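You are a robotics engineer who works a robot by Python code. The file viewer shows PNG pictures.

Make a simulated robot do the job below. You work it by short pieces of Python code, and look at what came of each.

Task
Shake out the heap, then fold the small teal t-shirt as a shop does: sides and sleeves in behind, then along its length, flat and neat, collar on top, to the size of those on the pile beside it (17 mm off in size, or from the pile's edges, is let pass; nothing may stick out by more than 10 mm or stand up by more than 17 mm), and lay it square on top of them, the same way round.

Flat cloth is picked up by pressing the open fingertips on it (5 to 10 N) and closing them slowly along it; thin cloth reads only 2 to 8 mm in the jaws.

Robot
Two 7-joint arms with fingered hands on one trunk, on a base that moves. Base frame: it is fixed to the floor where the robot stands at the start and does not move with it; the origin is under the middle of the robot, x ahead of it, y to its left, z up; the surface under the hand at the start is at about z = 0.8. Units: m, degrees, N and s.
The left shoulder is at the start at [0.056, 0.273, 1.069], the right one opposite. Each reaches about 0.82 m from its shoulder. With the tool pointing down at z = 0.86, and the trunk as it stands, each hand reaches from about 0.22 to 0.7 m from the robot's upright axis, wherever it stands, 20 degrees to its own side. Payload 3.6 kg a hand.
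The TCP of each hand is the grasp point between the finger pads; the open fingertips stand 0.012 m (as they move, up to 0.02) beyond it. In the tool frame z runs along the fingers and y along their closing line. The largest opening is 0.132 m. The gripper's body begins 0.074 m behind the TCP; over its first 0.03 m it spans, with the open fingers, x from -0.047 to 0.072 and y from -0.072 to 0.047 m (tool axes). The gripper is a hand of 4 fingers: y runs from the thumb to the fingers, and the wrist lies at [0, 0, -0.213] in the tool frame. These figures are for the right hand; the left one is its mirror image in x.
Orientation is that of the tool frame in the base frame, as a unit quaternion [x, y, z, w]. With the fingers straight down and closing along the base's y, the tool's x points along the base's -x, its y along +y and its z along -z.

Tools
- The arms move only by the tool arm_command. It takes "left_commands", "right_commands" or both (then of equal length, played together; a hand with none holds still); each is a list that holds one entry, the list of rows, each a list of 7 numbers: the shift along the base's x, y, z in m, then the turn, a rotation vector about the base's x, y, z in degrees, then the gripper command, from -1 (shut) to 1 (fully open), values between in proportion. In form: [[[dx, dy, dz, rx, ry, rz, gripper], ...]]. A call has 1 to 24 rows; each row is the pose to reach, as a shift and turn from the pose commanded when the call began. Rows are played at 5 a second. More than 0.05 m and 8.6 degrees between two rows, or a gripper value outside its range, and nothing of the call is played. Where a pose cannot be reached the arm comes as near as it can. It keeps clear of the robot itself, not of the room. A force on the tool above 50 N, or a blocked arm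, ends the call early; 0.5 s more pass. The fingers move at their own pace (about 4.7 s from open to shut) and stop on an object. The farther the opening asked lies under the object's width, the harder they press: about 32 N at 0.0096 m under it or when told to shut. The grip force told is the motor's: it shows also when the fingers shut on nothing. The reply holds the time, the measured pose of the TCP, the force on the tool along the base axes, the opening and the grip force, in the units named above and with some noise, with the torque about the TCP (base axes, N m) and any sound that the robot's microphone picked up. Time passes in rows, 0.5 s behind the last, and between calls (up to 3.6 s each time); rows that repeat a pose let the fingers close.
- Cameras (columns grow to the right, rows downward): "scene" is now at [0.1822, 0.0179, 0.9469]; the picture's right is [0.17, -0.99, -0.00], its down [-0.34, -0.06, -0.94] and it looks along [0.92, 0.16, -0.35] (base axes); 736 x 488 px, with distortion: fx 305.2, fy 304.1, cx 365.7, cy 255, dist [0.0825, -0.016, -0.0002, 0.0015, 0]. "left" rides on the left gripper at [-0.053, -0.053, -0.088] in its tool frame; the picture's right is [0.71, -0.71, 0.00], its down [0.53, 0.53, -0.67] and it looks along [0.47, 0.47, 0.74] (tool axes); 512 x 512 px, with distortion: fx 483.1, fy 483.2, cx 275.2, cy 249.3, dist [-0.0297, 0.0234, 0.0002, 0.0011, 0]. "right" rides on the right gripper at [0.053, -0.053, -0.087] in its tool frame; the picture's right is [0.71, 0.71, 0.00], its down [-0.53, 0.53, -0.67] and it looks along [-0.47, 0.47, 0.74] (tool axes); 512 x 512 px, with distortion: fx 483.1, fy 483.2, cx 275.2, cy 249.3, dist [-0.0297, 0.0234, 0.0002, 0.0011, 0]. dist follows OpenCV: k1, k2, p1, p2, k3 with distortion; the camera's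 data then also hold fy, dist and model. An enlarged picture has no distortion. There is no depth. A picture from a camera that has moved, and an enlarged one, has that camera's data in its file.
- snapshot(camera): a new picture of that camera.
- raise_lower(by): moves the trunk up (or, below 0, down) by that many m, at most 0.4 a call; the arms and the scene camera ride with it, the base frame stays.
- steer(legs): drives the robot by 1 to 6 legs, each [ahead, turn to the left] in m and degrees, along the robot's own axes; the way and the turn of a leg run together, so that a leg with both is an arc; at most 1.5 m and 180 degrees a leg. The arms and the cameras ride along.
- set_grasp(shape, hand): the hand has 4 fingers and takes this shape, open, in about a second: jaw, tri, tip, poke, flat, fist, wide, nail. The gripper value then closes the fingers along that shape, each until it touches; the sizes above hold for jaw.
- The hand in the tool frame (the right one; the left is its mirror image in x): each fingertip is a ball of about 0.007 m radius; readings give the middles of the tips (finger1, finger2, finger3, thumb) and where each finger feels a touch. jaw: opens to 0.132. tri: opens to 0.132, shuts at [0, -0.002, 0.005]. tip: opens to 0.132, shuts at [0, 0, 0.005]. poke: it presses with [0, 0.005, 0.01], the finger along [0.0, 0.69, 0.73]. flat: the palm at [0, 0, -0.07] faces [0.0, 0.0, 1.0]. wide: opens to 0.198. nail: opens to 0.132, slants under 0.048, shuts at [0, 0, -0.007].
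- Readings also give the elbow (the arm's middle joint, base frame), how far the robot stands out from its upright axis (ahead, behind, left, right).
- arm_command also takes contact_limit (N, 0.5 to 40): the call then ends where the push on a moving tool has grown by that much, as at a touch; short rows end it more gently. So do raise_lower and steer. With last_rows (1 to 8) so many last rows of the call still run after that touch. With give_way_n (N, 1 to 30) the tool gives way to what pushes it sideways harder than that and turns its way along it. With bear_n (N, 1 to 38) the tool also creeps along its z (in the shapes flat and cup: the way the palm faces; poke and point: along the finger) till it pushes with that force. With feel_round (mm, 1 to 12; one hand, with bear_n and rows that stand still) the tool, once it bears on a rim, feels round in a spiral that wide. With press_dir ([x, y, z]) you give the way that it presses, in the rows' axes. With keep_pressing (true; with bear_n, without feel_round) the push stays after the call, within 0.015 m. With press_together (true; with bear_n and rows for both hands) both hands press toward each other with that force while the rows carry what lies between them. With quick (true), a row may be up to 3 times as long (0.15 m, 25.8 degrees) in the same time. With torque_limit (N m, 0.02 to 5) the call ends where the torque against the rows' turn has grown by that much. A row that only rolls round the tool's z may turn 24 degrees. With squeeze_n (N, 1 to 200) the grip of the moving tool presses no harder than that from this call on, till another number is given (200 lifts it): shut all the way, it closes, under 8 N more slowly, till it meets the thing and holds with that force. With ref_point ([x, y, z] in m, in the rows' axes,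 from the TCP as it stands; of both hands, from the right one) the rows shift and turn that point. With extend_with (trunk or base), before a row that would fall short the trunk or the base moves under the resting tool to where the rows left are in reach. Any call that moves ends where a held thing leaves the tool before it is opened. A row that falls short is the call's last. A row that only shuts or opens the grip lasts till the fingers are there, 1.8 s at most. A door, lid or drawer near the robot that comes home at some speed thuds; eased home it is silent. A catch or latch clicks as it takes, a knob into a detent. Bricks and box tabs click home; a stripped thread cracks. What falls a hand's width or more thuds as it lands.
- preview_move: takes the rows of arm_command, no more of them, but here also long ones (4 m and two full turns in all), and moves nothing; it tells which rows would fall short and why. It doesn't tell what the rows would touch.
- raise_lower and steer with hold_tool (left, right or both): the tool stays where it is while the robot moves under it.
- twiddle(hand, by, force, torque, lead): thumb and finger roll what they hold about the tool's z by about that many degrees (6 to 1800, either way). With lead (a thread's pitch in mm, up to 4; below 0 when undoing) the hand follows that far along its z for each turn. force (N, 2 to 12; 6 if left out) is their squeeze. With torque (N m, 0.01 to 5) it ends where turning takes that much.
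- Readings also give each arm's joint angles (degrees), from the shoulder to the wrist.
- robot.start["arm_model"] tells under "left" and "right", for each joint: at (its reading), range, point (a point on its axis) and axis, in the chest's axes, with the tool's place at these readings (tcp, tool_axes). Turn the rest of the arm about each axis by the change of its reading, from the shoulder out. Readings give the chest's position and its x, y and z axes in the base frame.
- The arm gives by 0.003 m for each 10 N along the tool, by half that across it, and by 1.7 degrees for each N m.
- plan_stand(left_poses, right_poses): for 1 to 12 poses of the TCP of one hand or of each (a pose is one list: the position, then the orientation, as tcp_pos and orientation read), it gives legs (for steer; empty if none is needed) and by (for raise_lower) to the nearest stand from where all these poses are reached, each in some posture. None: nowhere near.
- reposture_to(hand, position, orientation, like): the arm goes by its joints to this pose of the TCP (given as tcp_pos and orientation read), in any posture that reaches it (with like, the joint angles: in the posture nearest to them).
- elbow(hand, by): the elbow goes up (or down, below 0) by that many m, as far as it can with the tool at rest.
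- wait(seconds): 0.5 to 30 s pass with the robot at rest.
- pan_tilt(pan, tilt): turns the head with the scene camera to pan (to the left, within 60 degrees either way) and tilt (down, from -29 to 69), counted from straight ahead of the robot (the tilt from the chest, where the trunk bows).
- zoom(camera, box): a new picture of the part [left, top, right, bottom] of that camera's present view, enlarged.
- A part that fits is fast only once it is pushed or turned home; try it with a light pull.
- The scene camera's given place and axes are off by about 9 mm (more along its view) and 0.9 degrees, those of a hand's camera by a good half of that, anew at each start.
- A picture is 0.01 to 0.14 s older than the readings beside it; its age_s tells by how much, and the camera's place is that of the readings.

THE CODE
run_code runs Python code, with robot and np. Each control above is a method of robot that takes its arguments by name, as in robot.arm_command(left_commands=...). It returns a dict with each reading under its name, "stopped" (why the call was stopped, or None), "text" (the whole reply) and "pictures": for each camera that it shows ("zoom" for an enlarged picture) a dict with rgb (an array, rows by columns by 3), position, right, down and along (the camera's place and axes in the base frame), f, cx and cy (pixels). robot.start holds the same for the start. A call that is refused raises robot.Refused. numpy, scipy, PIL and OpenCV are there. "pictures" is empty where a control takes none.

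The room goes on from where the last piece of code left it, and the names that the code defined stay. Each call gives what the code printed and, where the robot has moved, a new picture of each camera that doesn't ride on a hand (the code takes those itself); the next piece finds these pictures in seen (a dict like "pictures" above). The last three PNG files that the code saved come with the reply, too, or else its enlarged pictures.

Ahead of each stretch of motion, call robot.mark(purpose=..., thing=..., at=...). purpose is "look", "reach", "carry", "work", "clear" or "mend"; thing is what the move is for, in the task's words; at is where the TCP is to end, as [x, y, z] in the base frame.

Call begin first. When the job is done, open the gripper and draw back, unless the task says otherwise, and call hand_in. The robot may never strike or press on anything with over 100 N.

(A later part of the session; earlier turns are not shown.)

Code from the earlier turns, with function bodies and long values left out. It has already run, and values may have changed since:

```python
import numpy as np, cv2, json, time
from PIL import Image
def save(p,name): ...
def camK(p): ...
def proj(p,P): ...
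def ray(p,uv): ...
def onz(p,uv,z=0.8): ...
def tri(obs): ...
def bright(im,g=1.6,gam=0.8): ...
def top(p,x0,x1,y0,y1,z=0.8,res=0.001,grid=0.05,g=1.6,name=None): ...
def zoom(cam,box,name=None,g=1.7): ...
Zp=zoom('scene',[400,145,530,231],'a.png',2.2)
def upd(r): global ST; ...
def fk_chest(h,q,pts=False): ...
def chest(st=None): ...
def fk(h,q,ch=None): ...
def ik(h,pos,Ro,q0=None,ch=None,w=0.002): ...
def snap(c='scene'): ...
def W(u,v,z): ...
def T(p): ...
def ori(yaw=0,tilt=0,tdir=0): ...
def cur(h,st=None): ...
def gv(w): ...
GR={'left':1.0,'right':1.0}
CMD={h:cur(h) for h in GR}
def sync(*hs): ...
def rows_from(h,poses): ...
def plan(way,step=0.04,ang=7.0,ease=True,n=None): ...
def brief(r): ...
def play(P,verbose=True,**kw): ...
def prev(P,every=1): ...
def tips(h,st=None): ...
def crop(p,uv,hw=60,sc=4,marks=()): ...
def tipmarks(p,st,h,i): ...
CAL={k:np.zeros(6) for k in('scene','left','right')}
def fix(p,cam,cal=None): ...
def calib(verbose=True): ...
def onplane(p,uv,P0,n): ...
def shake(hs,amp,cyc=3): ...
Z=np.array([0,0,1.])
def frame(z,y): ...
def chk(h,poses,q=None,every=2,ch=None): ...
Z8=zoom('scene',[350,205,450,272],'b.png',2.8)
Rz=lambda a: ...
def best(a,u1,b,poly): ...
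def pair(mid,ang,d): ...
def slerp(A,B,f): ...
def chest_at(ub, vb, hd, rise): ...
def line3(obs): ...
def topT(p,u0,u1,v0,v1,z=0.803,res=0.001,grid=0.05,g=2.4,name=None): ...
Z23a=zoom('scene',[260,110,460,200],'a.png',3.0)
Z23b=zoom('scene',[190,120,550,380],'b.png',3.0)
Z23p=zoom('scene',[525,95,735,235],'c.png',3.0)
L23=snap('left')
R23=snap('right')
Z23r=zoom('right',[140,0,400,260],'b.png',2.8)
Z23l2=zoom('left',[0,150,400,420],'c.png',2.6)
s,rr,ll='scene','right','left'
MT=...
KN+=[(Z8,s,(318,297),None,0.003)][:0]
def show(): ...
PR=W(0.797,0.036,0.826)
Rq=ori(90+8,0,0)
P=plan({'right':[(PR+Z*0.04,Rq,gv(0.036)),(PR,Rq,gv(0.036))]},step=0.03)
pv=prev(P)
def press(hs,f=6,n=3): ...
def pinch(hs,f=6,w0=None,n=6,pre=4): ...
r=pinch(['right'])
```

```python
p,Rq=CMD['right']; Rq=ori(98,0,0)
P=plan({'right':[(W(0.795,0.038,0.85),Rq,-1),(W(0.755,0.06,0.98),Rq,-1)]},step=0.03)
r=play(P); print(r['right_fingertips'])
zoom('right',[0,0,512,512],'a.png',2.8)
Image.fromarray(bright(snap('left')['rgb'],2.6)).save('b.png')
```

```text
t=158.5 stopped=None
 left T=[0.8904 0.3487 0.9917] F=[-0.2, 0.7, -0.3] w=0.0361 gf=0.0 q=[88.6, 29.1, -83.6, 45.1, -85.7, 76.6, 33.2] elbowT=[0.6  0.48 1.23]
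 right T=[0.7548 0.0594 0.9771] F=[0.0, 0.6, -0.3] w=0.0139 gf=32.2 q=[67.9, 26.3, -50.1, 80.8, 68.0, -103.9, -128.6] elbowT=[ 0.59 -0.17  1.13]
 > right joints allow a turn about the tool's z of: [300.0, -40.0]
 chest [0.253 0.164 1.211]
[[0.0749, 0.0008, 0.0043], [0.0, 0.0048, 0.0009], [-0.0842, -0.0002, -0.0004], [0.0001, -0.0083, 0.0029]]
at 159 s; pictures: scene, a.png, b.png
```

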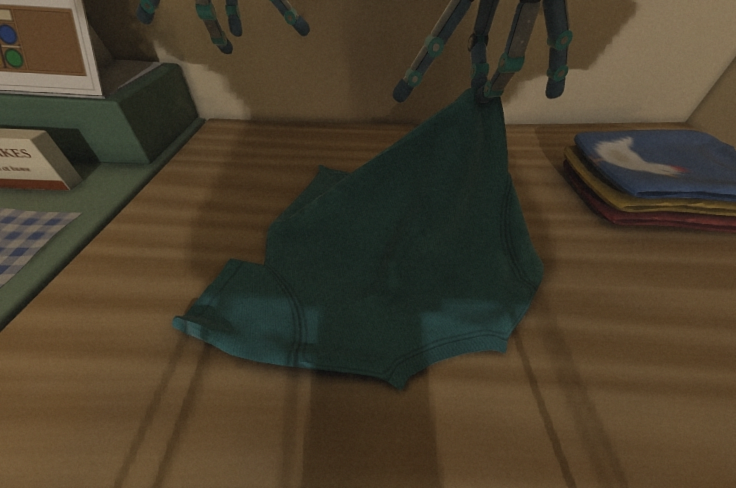

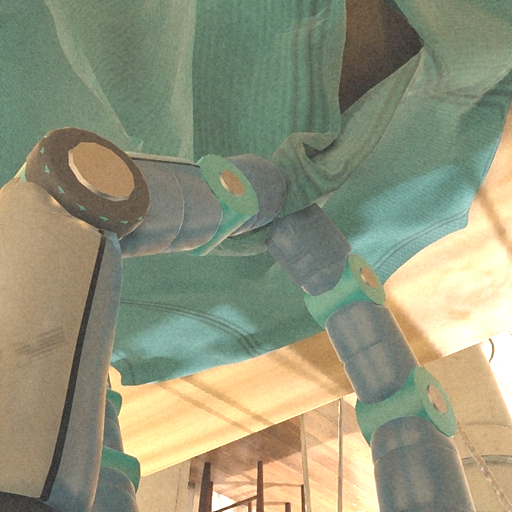

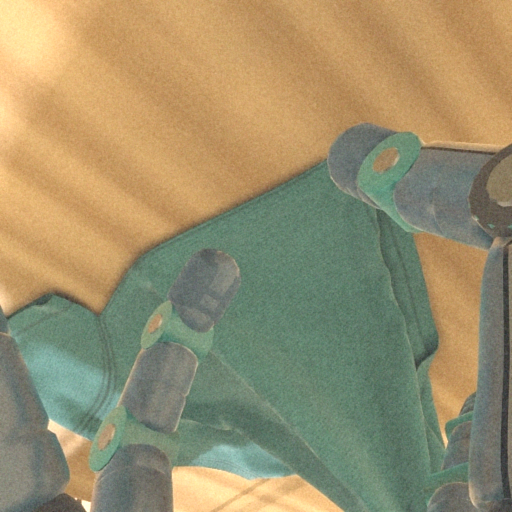

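```python
p,Rq=CMD['right']
seq=[]
for i in range(4): seq+=[(p+W(0.0,0,0.04),Rq,-1),(p+W(0,0,-0.045),Rq,-1)]
seq+=[(p,Rq,-1)]*3
r=play({'right':seq},quick=True)
zoom('left',[256,150,512,512],'a.png',2.8)
Image.fromarray(bright(snap('right')['rgb'],2.6)).save('b.png')
```

```text
t=162.1 stopped=None
 left T=[0.89   0.3485 0.9917] F=[0.1, 0.2, -0.1] w=0.0361 gf=0.0 q=[88.5, 29.0, -83.7, 45.1, -85.7, 76.5, 33.2] elbowT=[0.6  0.48 1.23]
 right T=[0.7547 0.0596 0.9773] F=[-0.2, 0.3, -0.4] w=0.0139 gf=31.4 q=[72.9, 29.9, -59.1, 80.8, 75.7, -97.3, -126.6] elbowT=[ 0.59 -0.18  1.16]
 > right joints allow a turn about the tool's z of: [300.0, -40.0]
 chest [0.252 0.164 1.212]
at 163 s; pictures: scene, a.png, b.png
```

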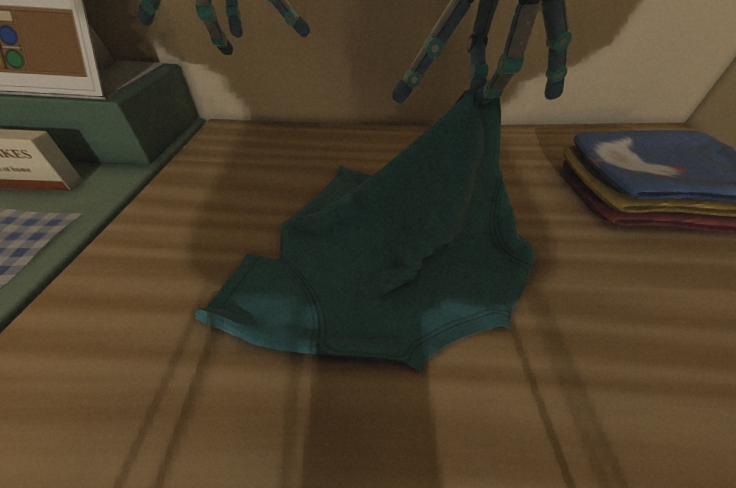

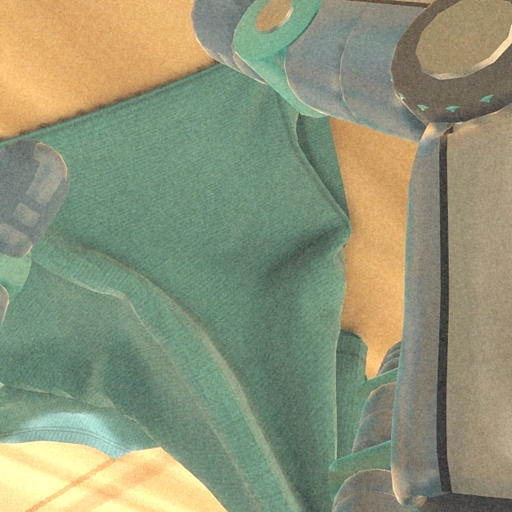

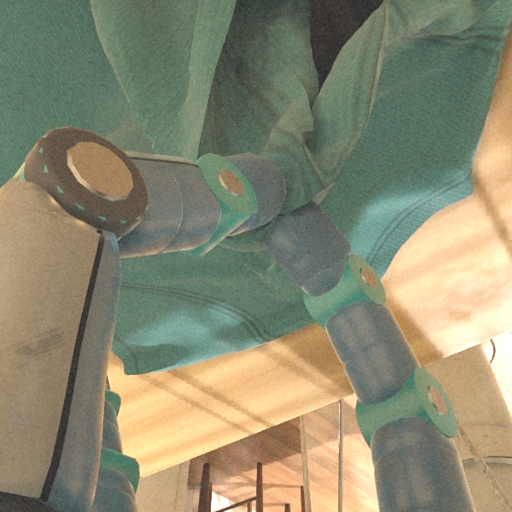

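```python
robot.mark(purpose="mend", thing="tucked-in hem of the teal t-shirt", at=list(map(float,W(0.84,0.17,0.92))))
for tgt,zz in[((0.87,0.20,0.93),[0.0,-0.45,-0.9]),((0.86,0.19,0.92),[0.05,-0.7,-0.7])]:
    Rq=frame(zz,[-1,0,0])
    P=plan({'left':[(W(*tgt),Rq,gv(0.036))]},step=0.03)
    pv=prev(P); chk('left',P['left'],every=20)
    cam=W(*tgt)+Rq@np.array([-0.053,-0.053,-0.088]); 
    fake=dict(L23); fake['position']=cam; fake['right']=Rq@np.array([0.707,-0.707,0]); fake['down']=Rq@np.array([0.527,0.527,-0.667]); fake['along']=Rq@np.array([0.472,0.472,0.745])
    print(proj(fake,np.array([W(0.78,0.06,0.88),W(0.79,0.10,0.83),W(0.755,0.06,0.97)])))
```

```text
left hand would fall short: row 7 (row 7: the arm is stretched; short by 0.007 m and 1.0 degrees; the last pose is in reach with the trunk moved by -0.05 m; with extend_with the robot looks for a place from which the rows are in reach)
left fingertips at the last pose, as now bent (base frame): [[0.826, 0.4, 0.894], [0.814, 0.305, 0.924], [0.847, 0.23, 0.977], [0.862, 0.311, 0.924]]
[0.89 0.34 0.99] [ 88.  28. -83.  43. -85.  76.  32.] 0.0 0.0 [0.6  0.47 1.23]
[0.87 0.2  0.93] [ 83.   6. -71.  11. -69.  71.  14.] 0.0024 0.7 [0.59 0.37 1.17]
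[[290.52803678 295.17510855]
 [231.33250273 202.51027513]
 [312.42762805 464.7050903 ]]
every row is in reach
left fingertips at the last pose, as now bent (base frame): [[0.818, 0.373, 0.858], [0.806, 0.292, 0.914], [0.836, 0.238, 0.99], [0.854, 0.3, 0.916]]
[0.89 0.34 0.99] [ 87.  29. -82.  45. -84.  75.  33.] 0.0 0.0 [0.6  0.48 1.23]
[0.86 0.19 0.92] [ 71.  18. -61.  35. -66.  61.  14.] 0.0 0.0 [0.59 0.45 1.13]
[[247.24370957 246.85662857]
 [168.56757897 160.25890457]
 [300.43171649 407.46133665]]
at 163 s; pictures: scene
```

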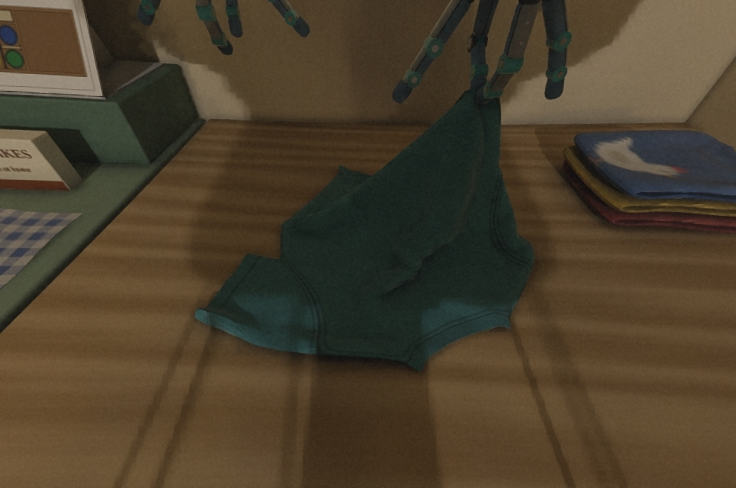

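```python
r=play(P)
L25=snap('left'); Image.fromarray(cv2.resize(bright(L25['rgb'],2.8),None,fx=1.6,fy=1.6,interpolation=cv2.INTER_CUBIC)).save('a.png')
```

```text
t=165.5 stopped=None
 left T=[0.86   0.1899 0.9183] F=[-0.2, 0.3, 0.1] w=0.0370 gf=0.0 q=[70.4, 18.5, -62.1, 36.4, -65.0, 59.6, 14.3] elbowT=[0.59 0.45 1.13]
 right T=[0.755  0.0602 0.977 ] F=[-0.1, 0.3, -0.4] w=0.0139 gf=31.5 q=[72.8, 29.9, -59.1, 80.8, 75.7, -97.3, -126.6] elbowT=[ 0.59 -0.18  1.16]
 > left joints allow a turn about the tool's z of: [180.0, -160.0]
 chest [0.253 0.164 1.212]
at 166 s; pictures: scene, a.png
```

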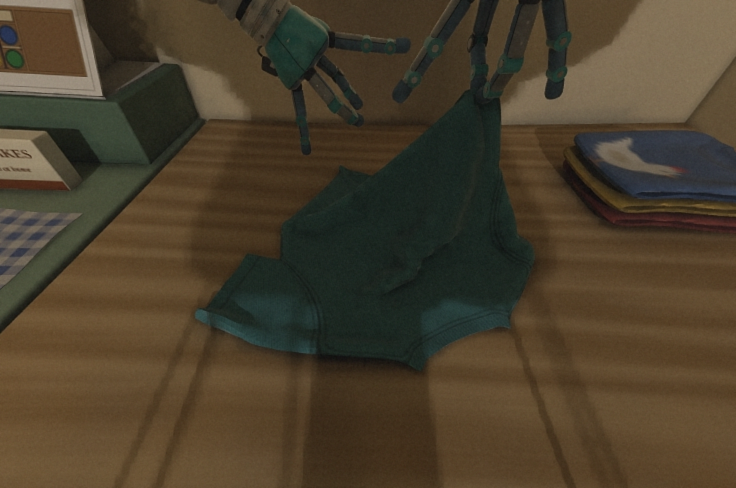

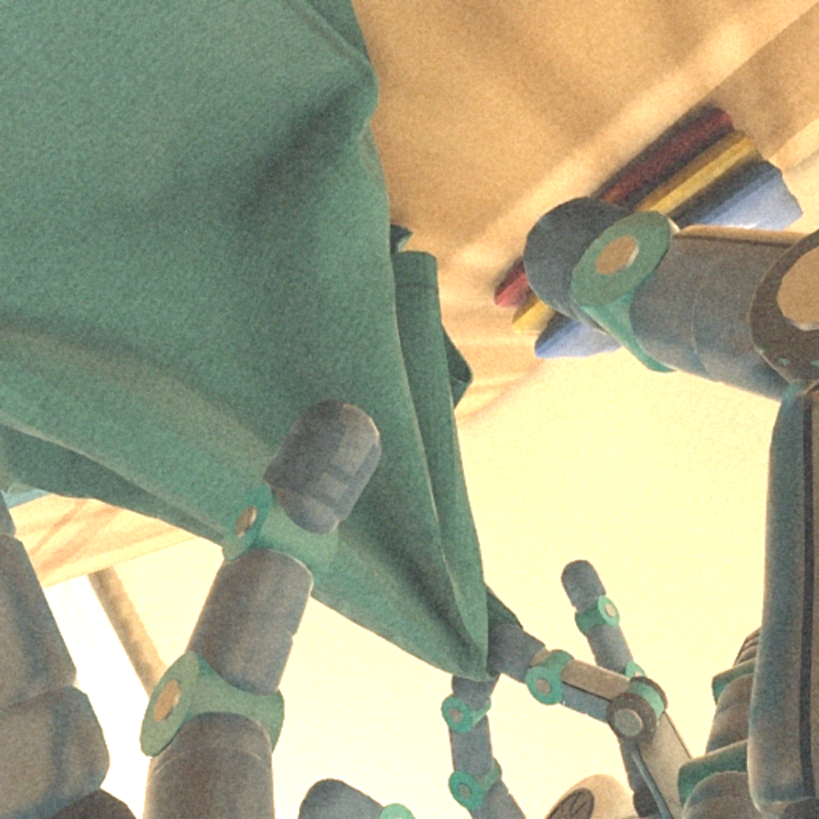

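```python
Z25=zoom('left',[190,100,340,280],'a.png',3.5)
Z25b=zoom('left',[130,0,300,170],'b.png',3.5)
b=fix(L25,'left'); c,v=ray(b,[(420/1.6,253/1.6),(480/1.6,675/1.6),(375/1.6,95/1.6)])
pin=tips('right')[[1,3]].mean(0); print(T(pin),T(c))
for t in np.arange(0.18,0.32,0.02): X=c+v[0]*t; print(round(t,2),T(X).round(3),np.linalg.norm(X-pin).round(3))
print(T(onz(b,[(375/1.6,95/1.6)],0.81)))
```

```text
[0.75677133 0.06034589 0.97509508] [0.90746233 0.2891622  0.94235838]
0.18 [0.846 0.133 0.877] 0.151
0.2 [0.839 0.116 0.869] 0.145
0.22 [0.832 0.099 0.862] 0.141
0.24 [0.825 0.081 0.855] 0.14
0.26 [0.819 0.064 0.848] 0.142
0.28 [0.812 0.047 0.84 ] 0.146
0.3 [0.805 0.029 0.833] 0.153
0.32 [0.798 0.012 0.826] 0.162
[[0.84398713 0.08747692 0.81      ]]
at 166 s; pictures: a.png, b.png
```

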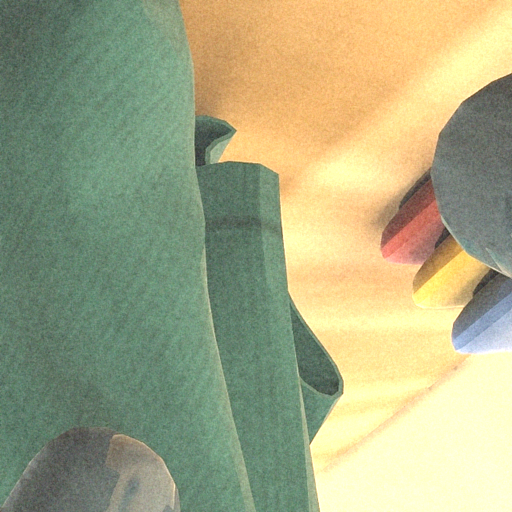

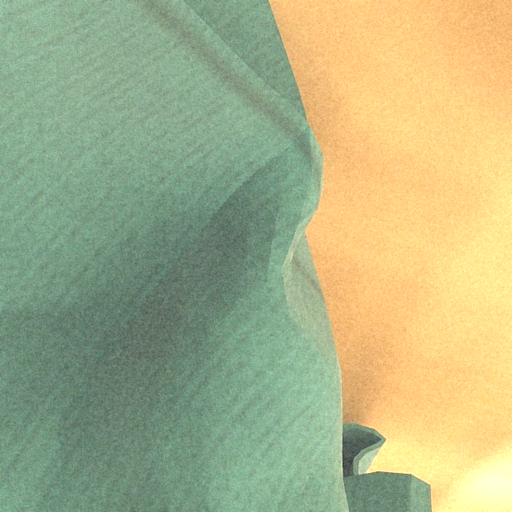

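```python
robot.mark(purpose="work", thing="teal t-shirt: lay its right side back down", at=list(map(float,W(0.70,0.14,0.835))))
Rq=ori(98,0,0); RLw=ori(45,10,-60)
P=plan({'right':[(W(0.752,0.07,0.94),Rq,-1),(W(0.725,0.115,0.885),Rq,-1),(W(0.695,0.145,0.84),Rq,-1)],
        'left':[(W(0.84,0.28,0.96),slerp(CMD['left'][1],RLw,0.35),gv(0.036)),(W(0.79,0.35,0.98),slerp(CMD['left'][1],RLw,0.7),gv(0.036)),(W(0.74,0.39,0.98),RLw,gv(0.036))]},step=0.03)
pv=prev(P)
r=play(P)
Image.fromarray(np.hstack([bright(snap('left')['rgb'],2.6),bright(snap('right')['rgb'],2.6)])).save('b.png')
Image.fromarray(bright(snap()['rgb'],2.8)).save('a.png')
```

```text
every row is in reach
left fingertips at the last pose, as now bent (base frame): [[0.742, 0.559, 0.984], [0.665, 0.496, 0.968], [0.625, 0.409, 0.99], [0.704, 0.466, 0.978]]
right fingertips at the last pose, as now bent (base frame): [[0.69, 0.161, 0.833], [0.665, 0.232, 0.836], [0.648, 0.314, 0.837], [0.678, 0.235, 0.835]]
t=168.1 stopped=None
 left T=[0.7396 0.3892 0.9787] F=[0.1, 0.4, -0.4] w=0.0370 gf=0.1 q=[75.7, 59.4, -74.9, 99.8, -89.7, 72.3, 10.2] elbowT=[0.53 0.64 1.23]
 right T=[0.6949 0.1449 0.8371] F=[0.1, 0.0, 0.4] w=0.0139 gf=32.0 q=[63.3, 15.1, -69.0, 75.8, 63.4, -86.1, -117.9] elbowT=[ 0.57 -0.12  1.09]
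 > left joints allow a turn about the tool's z of: [180.0, -160.0]
 > right joints allow a turn about the tool's z of: [270.0, -60.0]
 chest [0.253 0.164 1.212]
at 168 s; pictures: scene, b.png, a.png
```

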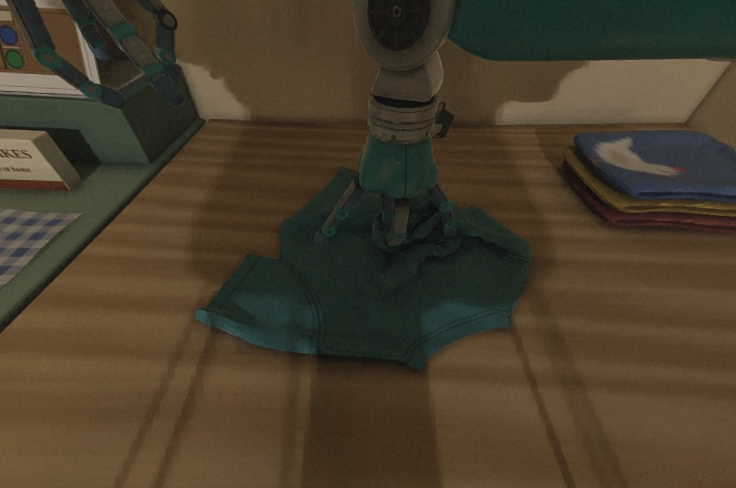

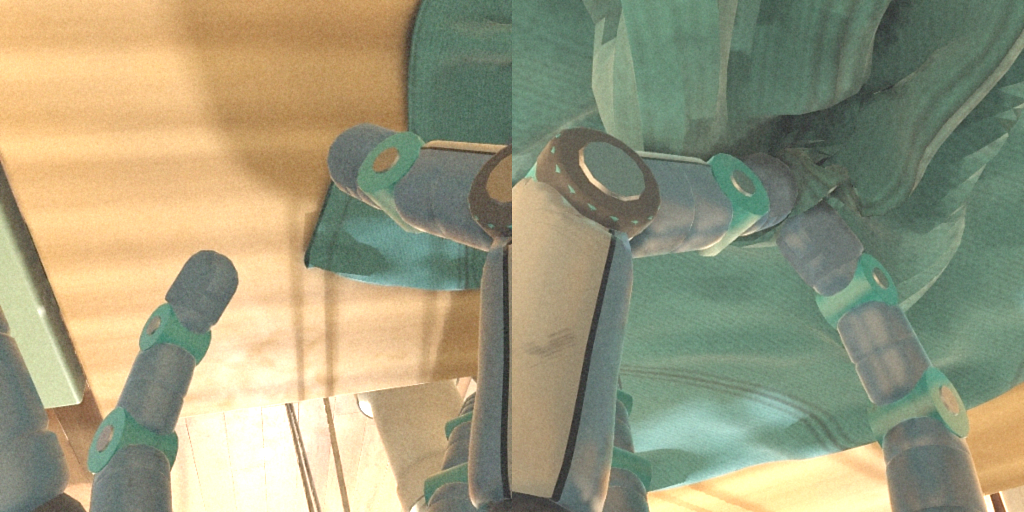

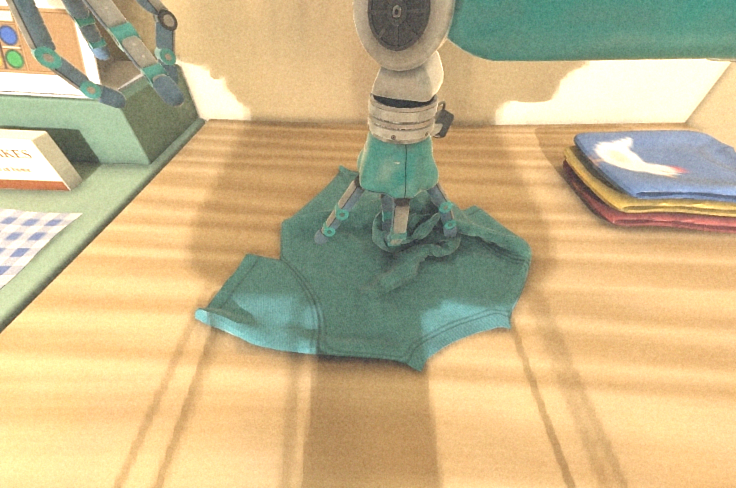

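```python
robot.mark(purpose="clear", thing="teal t-shirt", at=list(map(float,W(0.76,0.0,1.10))))
p,Rq=CMD['right']; g=gv(0.036)
P={'right':[(p,Rq,g),(p+Z*0.01,Rq,g)]}
GR['right']=g
sv=CMD['right']; CMD['right']=(p+Z*0.01,Rq)
P['right']+=plan({'right':[(p+Z*0.07,Rq,g),(W(0.78,-0.02,0.97),ori(70,0,0),g)]},step=0.035)['right']; CMD['right']=sv
r=play(P)
r=upd(robot.raise_lower(by=0.14)); sync()
upd(robot.pan_tilt(pan=0,tilt=56))
S26=snap(); Z26=zoom('scene',[230,130,560,350],'a.png',3.0)
topT(fix(Z26,'scene'),0.46,0.96,-0.1,0.45,res=0.0006,name='b.png',g=2.8);
R26=snap('right'); L26=snap('left')
Image.fromarray(np.hstack([bright(L26['rgb'],2.6),bright(R26['rgb'],2.6)])).save('c.png')
```

```text
t=171.6 stopped=None
 left T=[0.7394 0.3903 0.979 ] F=[-0.3, 0.5, -0.4] w=0.0370 gf=0.0 q=[75.7, 59.5, -74.9, 99.7, -89.5, 72.4, 10.1] elbowT=[0.53 0.64 1.23]
 right T=[ 0.7802 -0.0201  0.9676] F=[0.1, -0.1, 0.6] w=0.0355 gf=0.0 q=[68.5, 37.7, -55.8, 79.1, 75.1, -96.8, -109.3] elbowT=[ 0.58 -0.22  1.16]
 > right joints allow a turn about the tool's z of: [290.0, -60.0]
 chest [0.253 0.164 1.212]
at 175 s; pictures: scene, a.png, b.png, c.png
```

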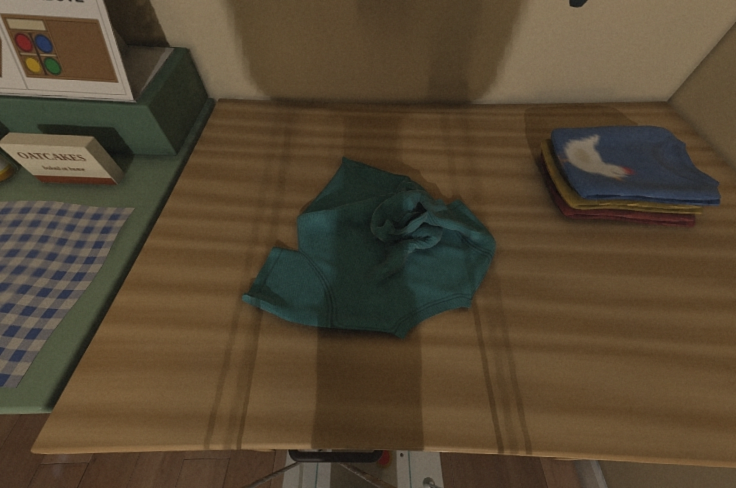

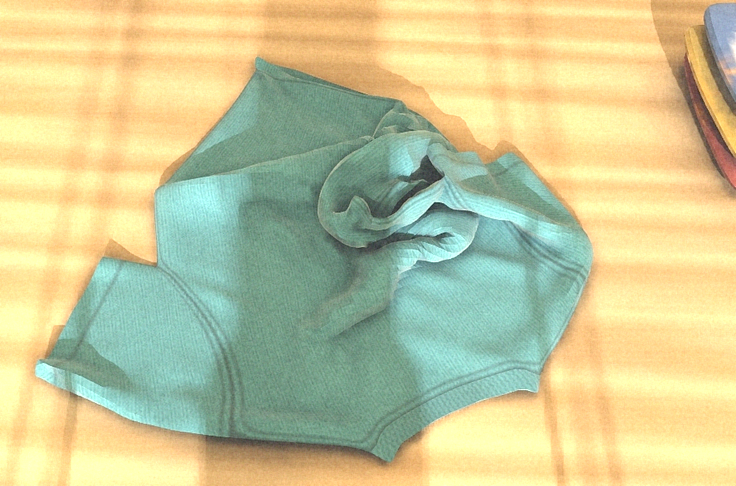

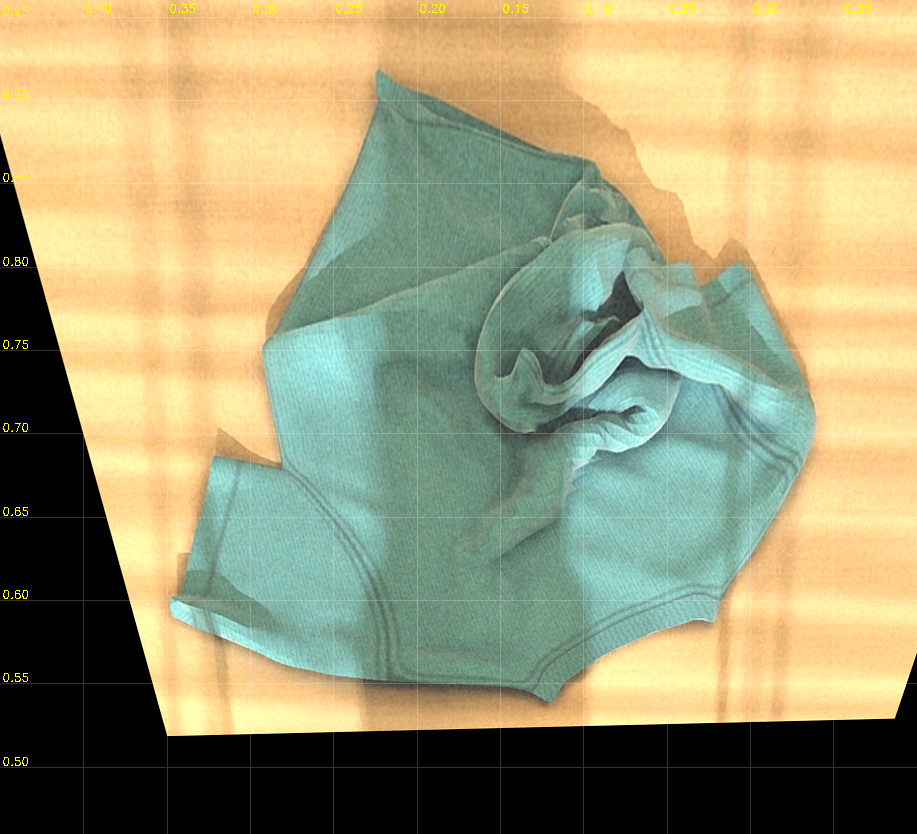

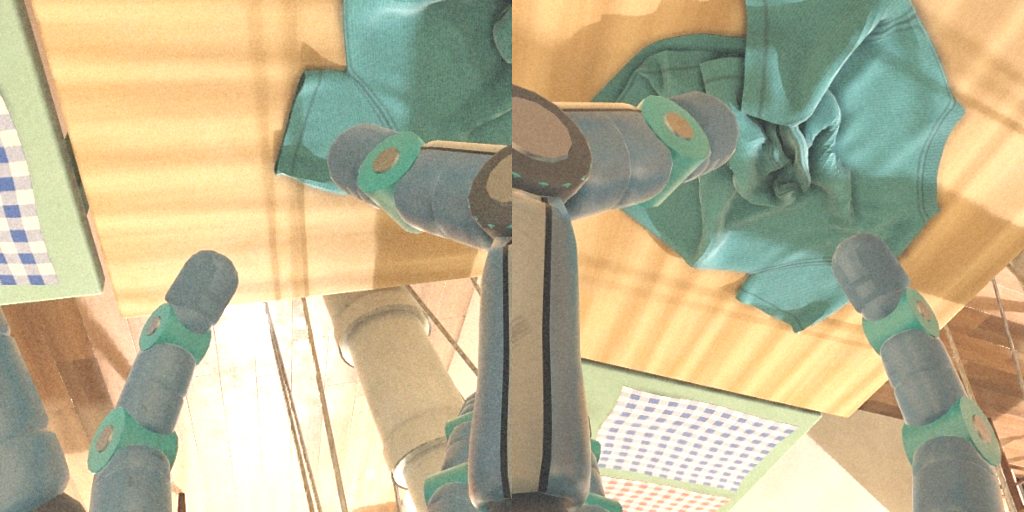

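```python
Z26r=zoom('right',[80,0,340,260],'a.png',2.8)
Z26s=zoom('scene',[360,160,510,260],'b.png',3.0)
```

```text
at 175 s; pictures: a.png, b.png
```

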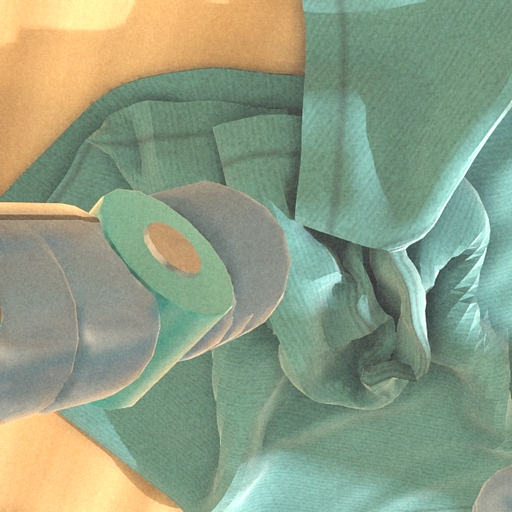

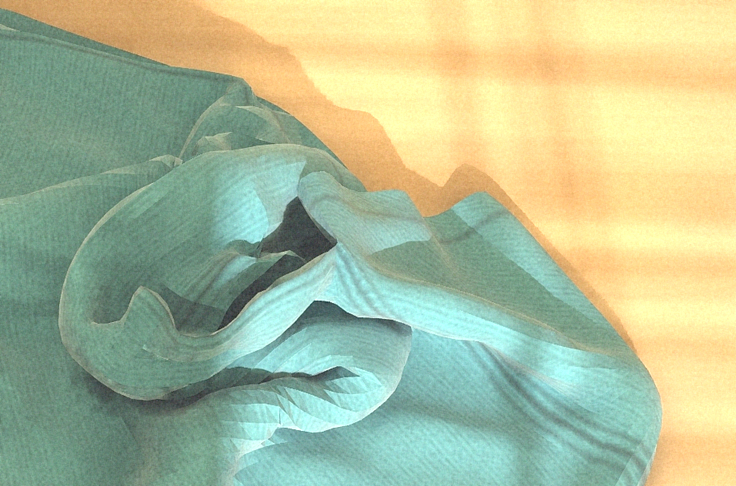

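```python
a=fix(Z26s,'scene'); b=fix(Z26r,'right')
print('cuff low corner',T(tri([(a,(302,178)),(b,(296,222))])[0]))
print('hem under',T(onz(b,[(305,75),(210,68),(120,88),(305,112)],0.806)).round(3))
print('cuff edge z.812',T(onz(b,[(303,0),(305,60),(302,120)],0.815)).round(3))
print('top corner',T(onz(a,[(485,193),(560,268),(640,360),(660,420)],0.812)).round(3))
l=fix(L26,'left'); s_=fix(Z26,'scene')
print('Lcuff',T(tri([(s_,(103,257)),(l,(301,72))])[0]),T(tri([(s_,(37,372)),(l,(276,174))])[0]),T(tri([(s_,(158,264)),(l,(347,70))])[0]))
topT(fix(R26,'right'),0.62,0.92,-0.1,0.25,z=0.81,res=0.0004,name='a.png',g=2.8,grid=0.02);
```

```text
cuff low corner [0.76536541 0.08420171 0.8443639 ]
hem under [[0.78  0.044 0.806]
 [0.814 0.057 0.806]
 [0.844 0.079 0.806]
 [0.775 0.058 0.806]]
cuff edge z.812 [[0.791 0.018 0.815]
 [0.783 0.036 0.815]
 [0.775 0.058 0.815]]
top corner [[ 0.793  0.009  0.812]
 [ 0.756 -0.012  0.812]
 [ 0.715 -0.032  0.812]
 [ 0.69  -0.033  0.812]]
Lcuff [0.68223137 0.32016766 0.80765902] [0.58920739 0.34290861 0.81017736] [0.68033888 0.28015473 0.80379394]
at 175 s; pictures: a.png
```

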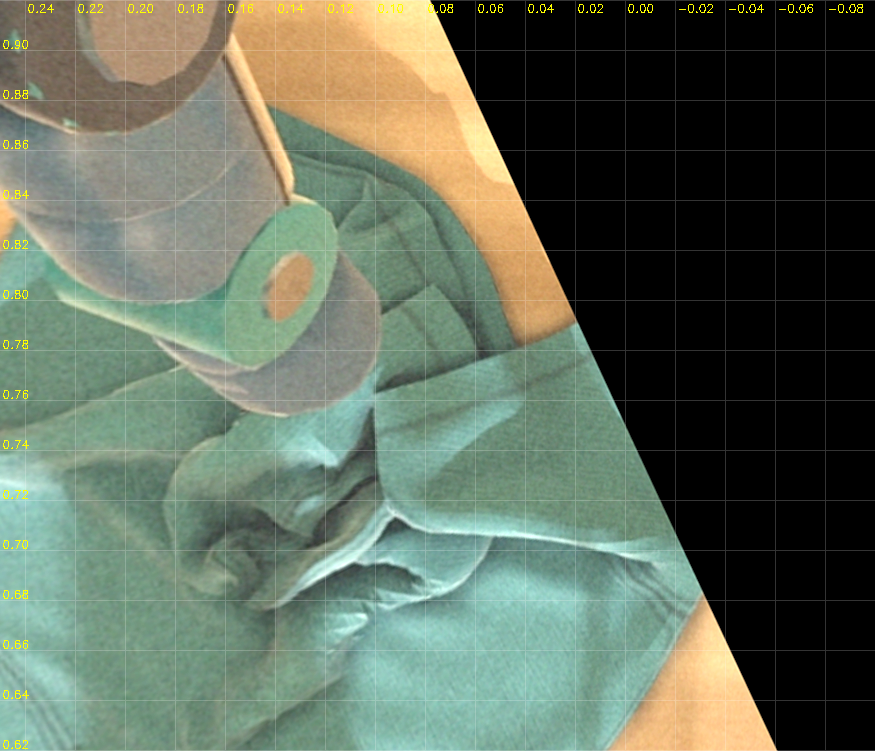

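```python
PL=W(0.611,0.320,0.822); PR=W(0.7636,0.011,0.824)
robot.mark(purpose="reach", thing="both sleeves of the teal t-shirt", at=list(map(float,PR)))
r=upd(robot.raise_lower(by=-0.10)); sync()
RLs=ori(-14); RRs=ori(28)
P=plan({'left':[(PL+Z*0.05,RLs,gv(0.032)),(PL,RLs,gv(0.032))],'right':[(PR+Z*0.06,RRs,gv(0.027)),(PR,RRs,gv(0.027))]},step=0.03)
pv=prev(P)
assert 'every row is in reach' in pv['text']
r=play(P)
r=pinch(['left','right'],f=6); print(r['left_fingertips'],r['right_fingertips'])
Image.fromarray(np.hstack([bright(snap('left')['rgb'],2.6),bright(snap('right')['rgb'],2.6)])).save('b.png')
```

```text
every row is in reach
left fingertips at the last pose, as now bent (base frame): [[0.661, 0.385, 0.831], [0.568, 0.421, 0.815], [0.472, 0.407, 0.828], [0.563, 0.371, 0.816]]
right fingertips at the last pose, as now bent (base frame): [[0.677, 0.054, 0.832], [0.741, 0.13, 0.818], [0.834, 0.165, 0.832], [0.77, 0.089, 0.818]]
t=179.8 stopped=None
 left T=[0.6107 0.32   0.8206] F=[-0.5, 0.3, -0.2] w=0.0323 gf=0.1 q=[54.6, 39.6, -81.7, 104.3, -119.7, 75.2, -25.6] elbowT=[0.53 0.58 1.12]
 right T=[0.7632 0.0112 0.8229] F=[0.1, 0.2, 0.4] w=0.0275 gf=0.0 q=[50.9, 21.2, -52.2, 63.8, 52.7, -84.8, -74.7] elbowT=[ 0.54 -0.17  1.08]
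 > left joints allow a turn about the tool's z of: [160.0, -240.0]
 > right joints allow a turn about the tool's z of: [280.0, -100.0]
 chest [0.251 0.164 1.251]
t=184.4 stopped=None
 left T=[0.6108 0.319  0.809 ] F=[0.2, -0.6, 5.1] w=0.0166 gf=32.3 q=[53.7, 38.7, -82.2, 102.5, -120.7, 73.9, -26.2] elbowT=[0.53 0.58 1.12]
 right T=[0.7631 0.0104 0.8116] F=[-0.4, -0.8, 7.1] w=0.0147 gf=32.2 q=[50.4, 20.4, -52.6, 61.8, 52.1, -83.0, -75.6] elbowT=[ 0.54 -0.16  1.08]
 > left joints allow a turn about the tool's z of: [160.0, -240.0]
 > right joints allow a turn about the tool's z of: [280.0, -100.0]
 chest [0.25  0.164 1.251]
[[-0.0794, 0.0008, 0.0021], [0.0001, 0.0056, 0.0002], [0.0761, -0.0005, 0.0036], [0.0001, -0.0068, 0.0004]] [[0.0799, -0.0002, 0.0018], [0.0005, 0.0053, 0.0], [-0.077, 0.0007, 0.0029], [0.0003, -0.0068, 0.0023]]
at 184 s; pictures: scene, b.png
```

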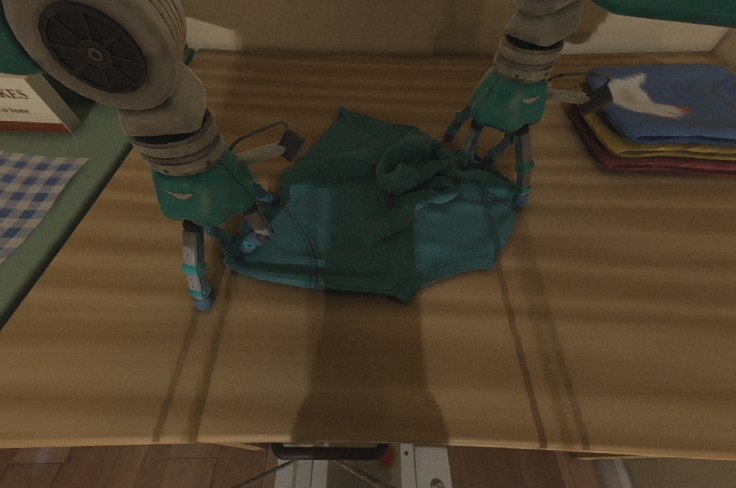

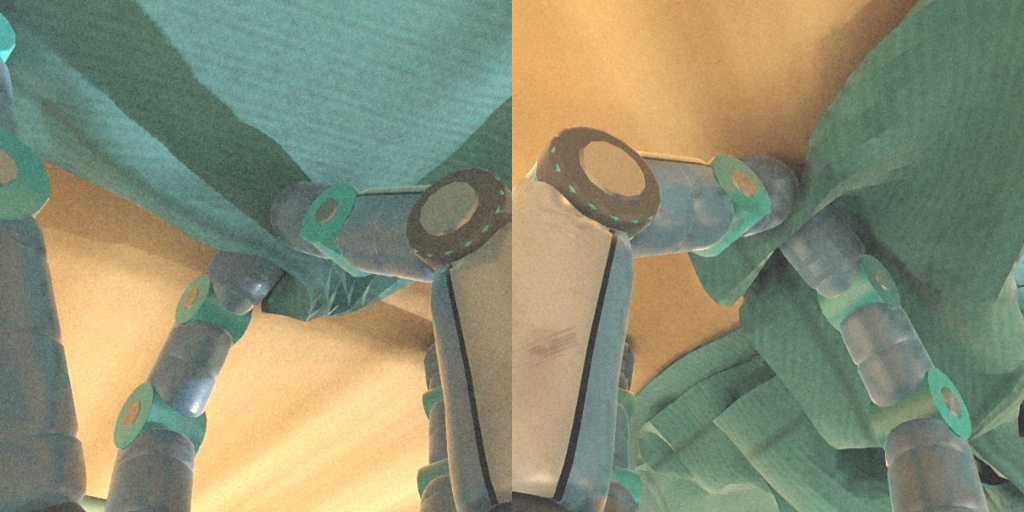

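```python
robot.mark(purpose="work", thing="teal t-shirt: spread it by the sleeves", at=list(map(float,W(0.565,-0.03,0.83))))
P=plan({'left':[(W(0.608,0.324,0.835),RLs,-1),(W(0.575,0.38,0.838),ori(-20),-1),(W(0.57,0.38,0.838),ori(-24),-1),(W(0.565,0.38,0.835),ori(-29),-1)],
        'right':[(W(0.763,0.011,0.865),ori(25),-1),(W(0.755,0.015,0.862),ori(-33),-1),(W(0.665,-0.02,0.848),ori(-47),-1),(W(0.565,-0.03,0.838),ori(-61),-1)]},step=0.022,ang=8)
pv=prev(P); chk('right',P['right'],every=6)
assert 'every row is in reach' in pv['text']
r=play(P)
Image.fromarray(bright(snap()['rgb'],2.8)).save('a.png')
```

```text
every row is in reach
left fingertips at the last pose, as now bent (base frame): [[0.586, 0.421, 0.83], [0.514, 0.456, 0.832], [0.442, 0.479, 0.828], [0.51, 0.444, 0.831]]
right fingertips at the last pose, as now bent (base frame): [[0.517, 0.108, 0.834], [0.568, 0.047, 0.835], [0.609, -0.018, 0.832], [0.558, 0.04, 0.833]]
[0.76 0.01 0.82] [ 51.  21. -52.  63.  52. -84. -74.] 0.0 0.0 [ 0.54 -0.17  1.08]
[0.76 0.01 0.86] [ 49.  21. -45.  71.  48. -93. -39.] 0.0 0.0 [ 0.54 -0.17  1.08]
[ 0.7  -0.01  0.85] [  37.   22.  -37.   88.   40. -102.   -4.] 0.0 0.0 [ 0.49 -0.2   1.03]
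[ 0.58 -0.03  0.84] [  16.   25.  -36.  115.   31. -109.   19.] 0.0 0.0 [ 0.38 -0.23  0.98]
[ 0.57 -0.03  0.84] [  14.   25.  -36.  117.   30. -110.   20.] 0.0 0.0 [ 0.37 -0.23  0.98]
t=189.7 stopped=None
 left T=[0.5661 0.3809 0.8318] F=[-0.1, 0.0, -0.6] w=0.0160 gf=31.7 q=[52.7, 52.7, -85.2, 118.6, -122.9, 72.1, -37.2] elbowT=[0.5  0.64 1.15]
 right T=[ 0.5648 -0.03    0.8354] F=[0.1, 0.3, 0.0] w=0.0145 gf=31.4 q=[18.8, 32.2, -42.7, 117.4, 37.6, -104.4, 28.2] elbowT=[ 0.4  -0.26  1.  ]
 > left joints allow a turn about the tool's z of: [180.0, -260.0]
 > right joints allow a turn about the tool's z of: [160.0, -270.0]
 chest [0.251 0.164 1.251]
at 190 s; pictures: scene, a.png
```

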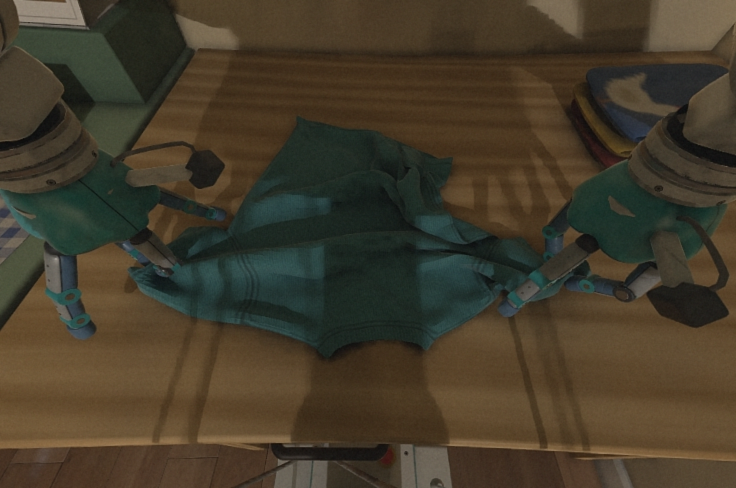

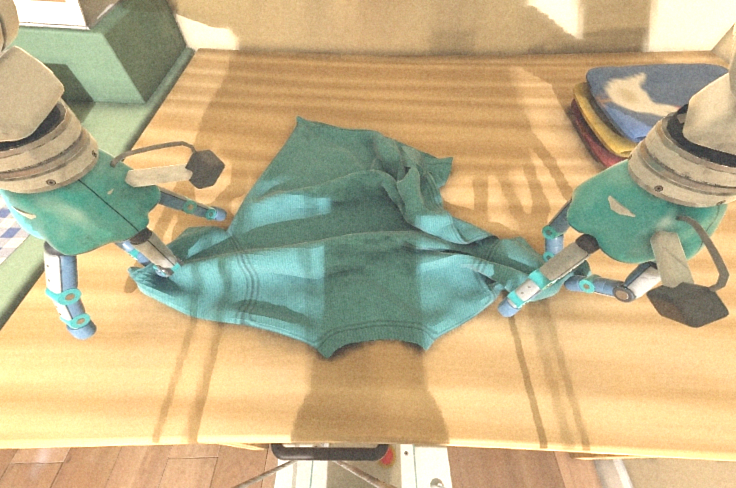

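```python
P=plan({'left':[(W(0.545,0.39,0.832),ori(-29),-1),(W(0.52,0.392,0.824),ori(-29),-1)],
        'right':[(W(0.545,-0.04,0.834),ori(-61),-1),(W(0.52,-0.043,0.824),ori(-61),-1)]},step=0.015,ang=8)
pv=prev(P)
assert 'every row is in reach' in pv['text']
r=play(P)
Image.fromarray(bright(snap()['rgb'],2.8)).save('a.png')
```

```text
every row is in reach
left fingertips at the last pose, as now bent (base frame): [[0.541, 0.427, 0.819], [0.468, 0.463, 0.82], [0.395, 0.485, 0.817], [0.463, 0.45, 0.82]]
right fingertips at the last pose, as now bent (base frame): [[0.477, 0.086, 0.818], [0.525, 0.028, 0.821], [0.565, -0.035, 0.817], [0.515, 0.021, 0.819]]
t=191.2 stopped=None
 left T=[0.5203 0.3939 0.8207] F=[-0.1, -0.1, -0.7] w=0.0160 gf=32.1 q=[48.0, 55.5, -87.5, 125.4, -130.1, 72.4, -32.5] elbowT=[0.48 0.66 1.14]
 right T=[ 0.5192 -0.0421  0.821 ] F=[-0.1, 0.7, 0.2] w=0.0143 gf=31.9 q=[11.9, 35.6, -44.8, 123.8, 34.0, -102.3, 29.8] elbowT=[ 0.36 -0.28  1.  ]
 > left joints allow a turn about the tool's z of: [190.0, -260.0]
 > right joints allow a turn about the tool's z of: [160.0, -290.0]
 chest [0.251 0.164 1.251]
at 192 s; pictures: scene, a.png
```

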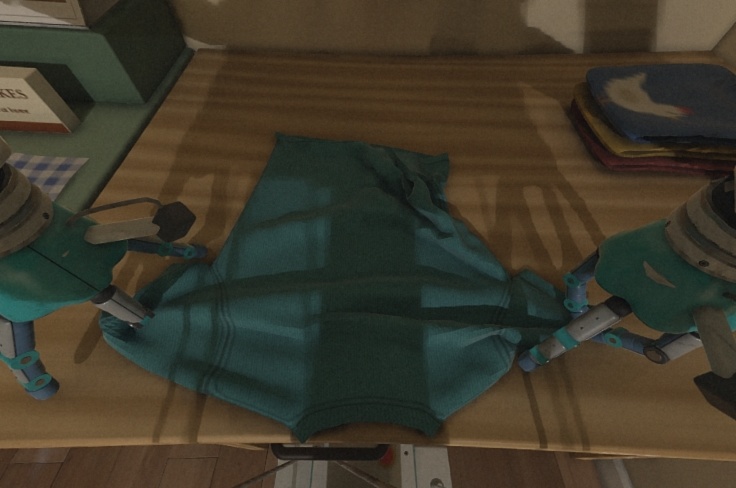

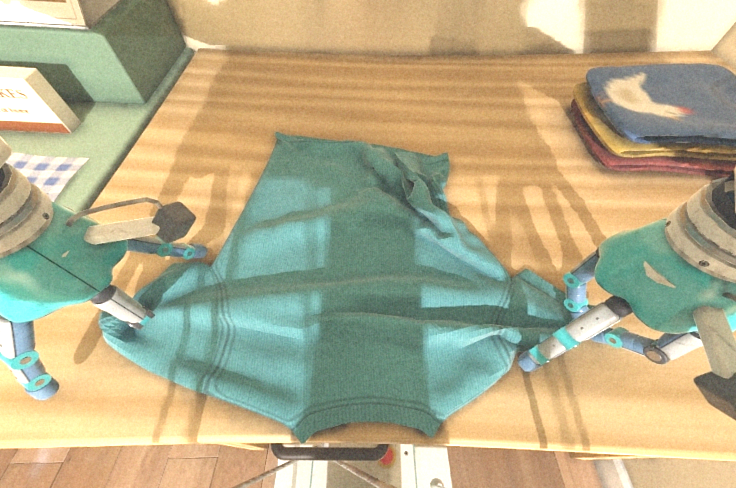

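```python
S28=snap(); print(T(onz(fix(S28,'scene'),[(277,133),(448,153)],0.808)).round(3))
robot.mark(purpose="reach", thing="both hem corners of the teal t-shirt", at=list(map(float,W(0.78,0.07,0.82))))
def release(hs,w=0.03,up=0.0):
    g=gv(w); return {h:[(CMD[h][0]+Z*up,CMD[h][1],g)]*2 for h in hs}
def chain(P,way,**kw):
    sv=dict(CMD); sg=dict(GR)
    for h in P: CMD[h]=P[h][-1][:2]; GR[h]=P[h][-1][2]
    Q=plan(way,**kw); CMD.update(sv); GR.update(sg)
    return {h:P[h]+Q[h] for h in P}
g=gv(0.03)
P=release(['left','right'],0.03,0.002)
P=chain(P,{'left':[(W(0.525,0.392,0.88),ori(-29),g),(W(0.74,0.36,0.97),ori(0),g)],'right':[(W(0.525,-0.043,0.88),ori(-61),g),(W(0.70,-0.02,0.97),ori(0),g)]},step=0.04,ang=8)
pv=prev(P); r=play(P)
S29=snap(); L29=snap('left'); R29=snap('right')
Image.fromarray(np.hstack([bright(L29['rgb'],2.6),bright(R29['rgb'],2.6)])).save('b.png')
topT(fix(S29,'scene'),0.40,0.90,-0.12,0.46,res=0.0006,name='a.png',g=2.8);
Z29=zoom('scene',[340,110,520,250],'c.png',3.0)
```

```text
[[0.831 0.317 0.808]
 [0.792 0.051 0.808]]
every row is in reach
left fingertips at the last pose, as now bent (base frame): [[0.769, 0.464, 0.965], [0.687, 0.46, 0.966], [0.613, 0.444, 0.963], [0.689, 0.447, 0.966]]
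right fingertips at the last pose, as now bent (base frame): [[0.622, 0.062, 0.964], [0.696, 0.076, 0.967], [0.771, 0.081, 0.963], [0.697, 0.064, 0.965]]
t=194.7 stopped=None
 left T=[0.7415 0.3612 0.9673] F=[-0.5, 0.3, -0.2] w=0.0307 gf=0.1 q=[70.3, 45.3, -71.1, 89.8, -98.8, 83.9, -32.5] elbowT=[0.56 0.59 1.22]
 right T=[ 0.7002 -0.0194  0.9675] F=[0.0, 0.1, 0.1] w=0.0286 gf=0.1 q=[55.7, 40.9, -52.1, 100.0, 69.1, -99.2, -28.1] elbowT=[ 0.54 -0.26  1.15]
 > left joints allow a turn about the tool's z of: [140.0, -220.0]
 > right joints allow a turn about the tool's z of: [210.0, -140.0]
 chest [0.251 0.165 1.252]
at 195 s; pictures: scene, b.png, a.png, c.png
```

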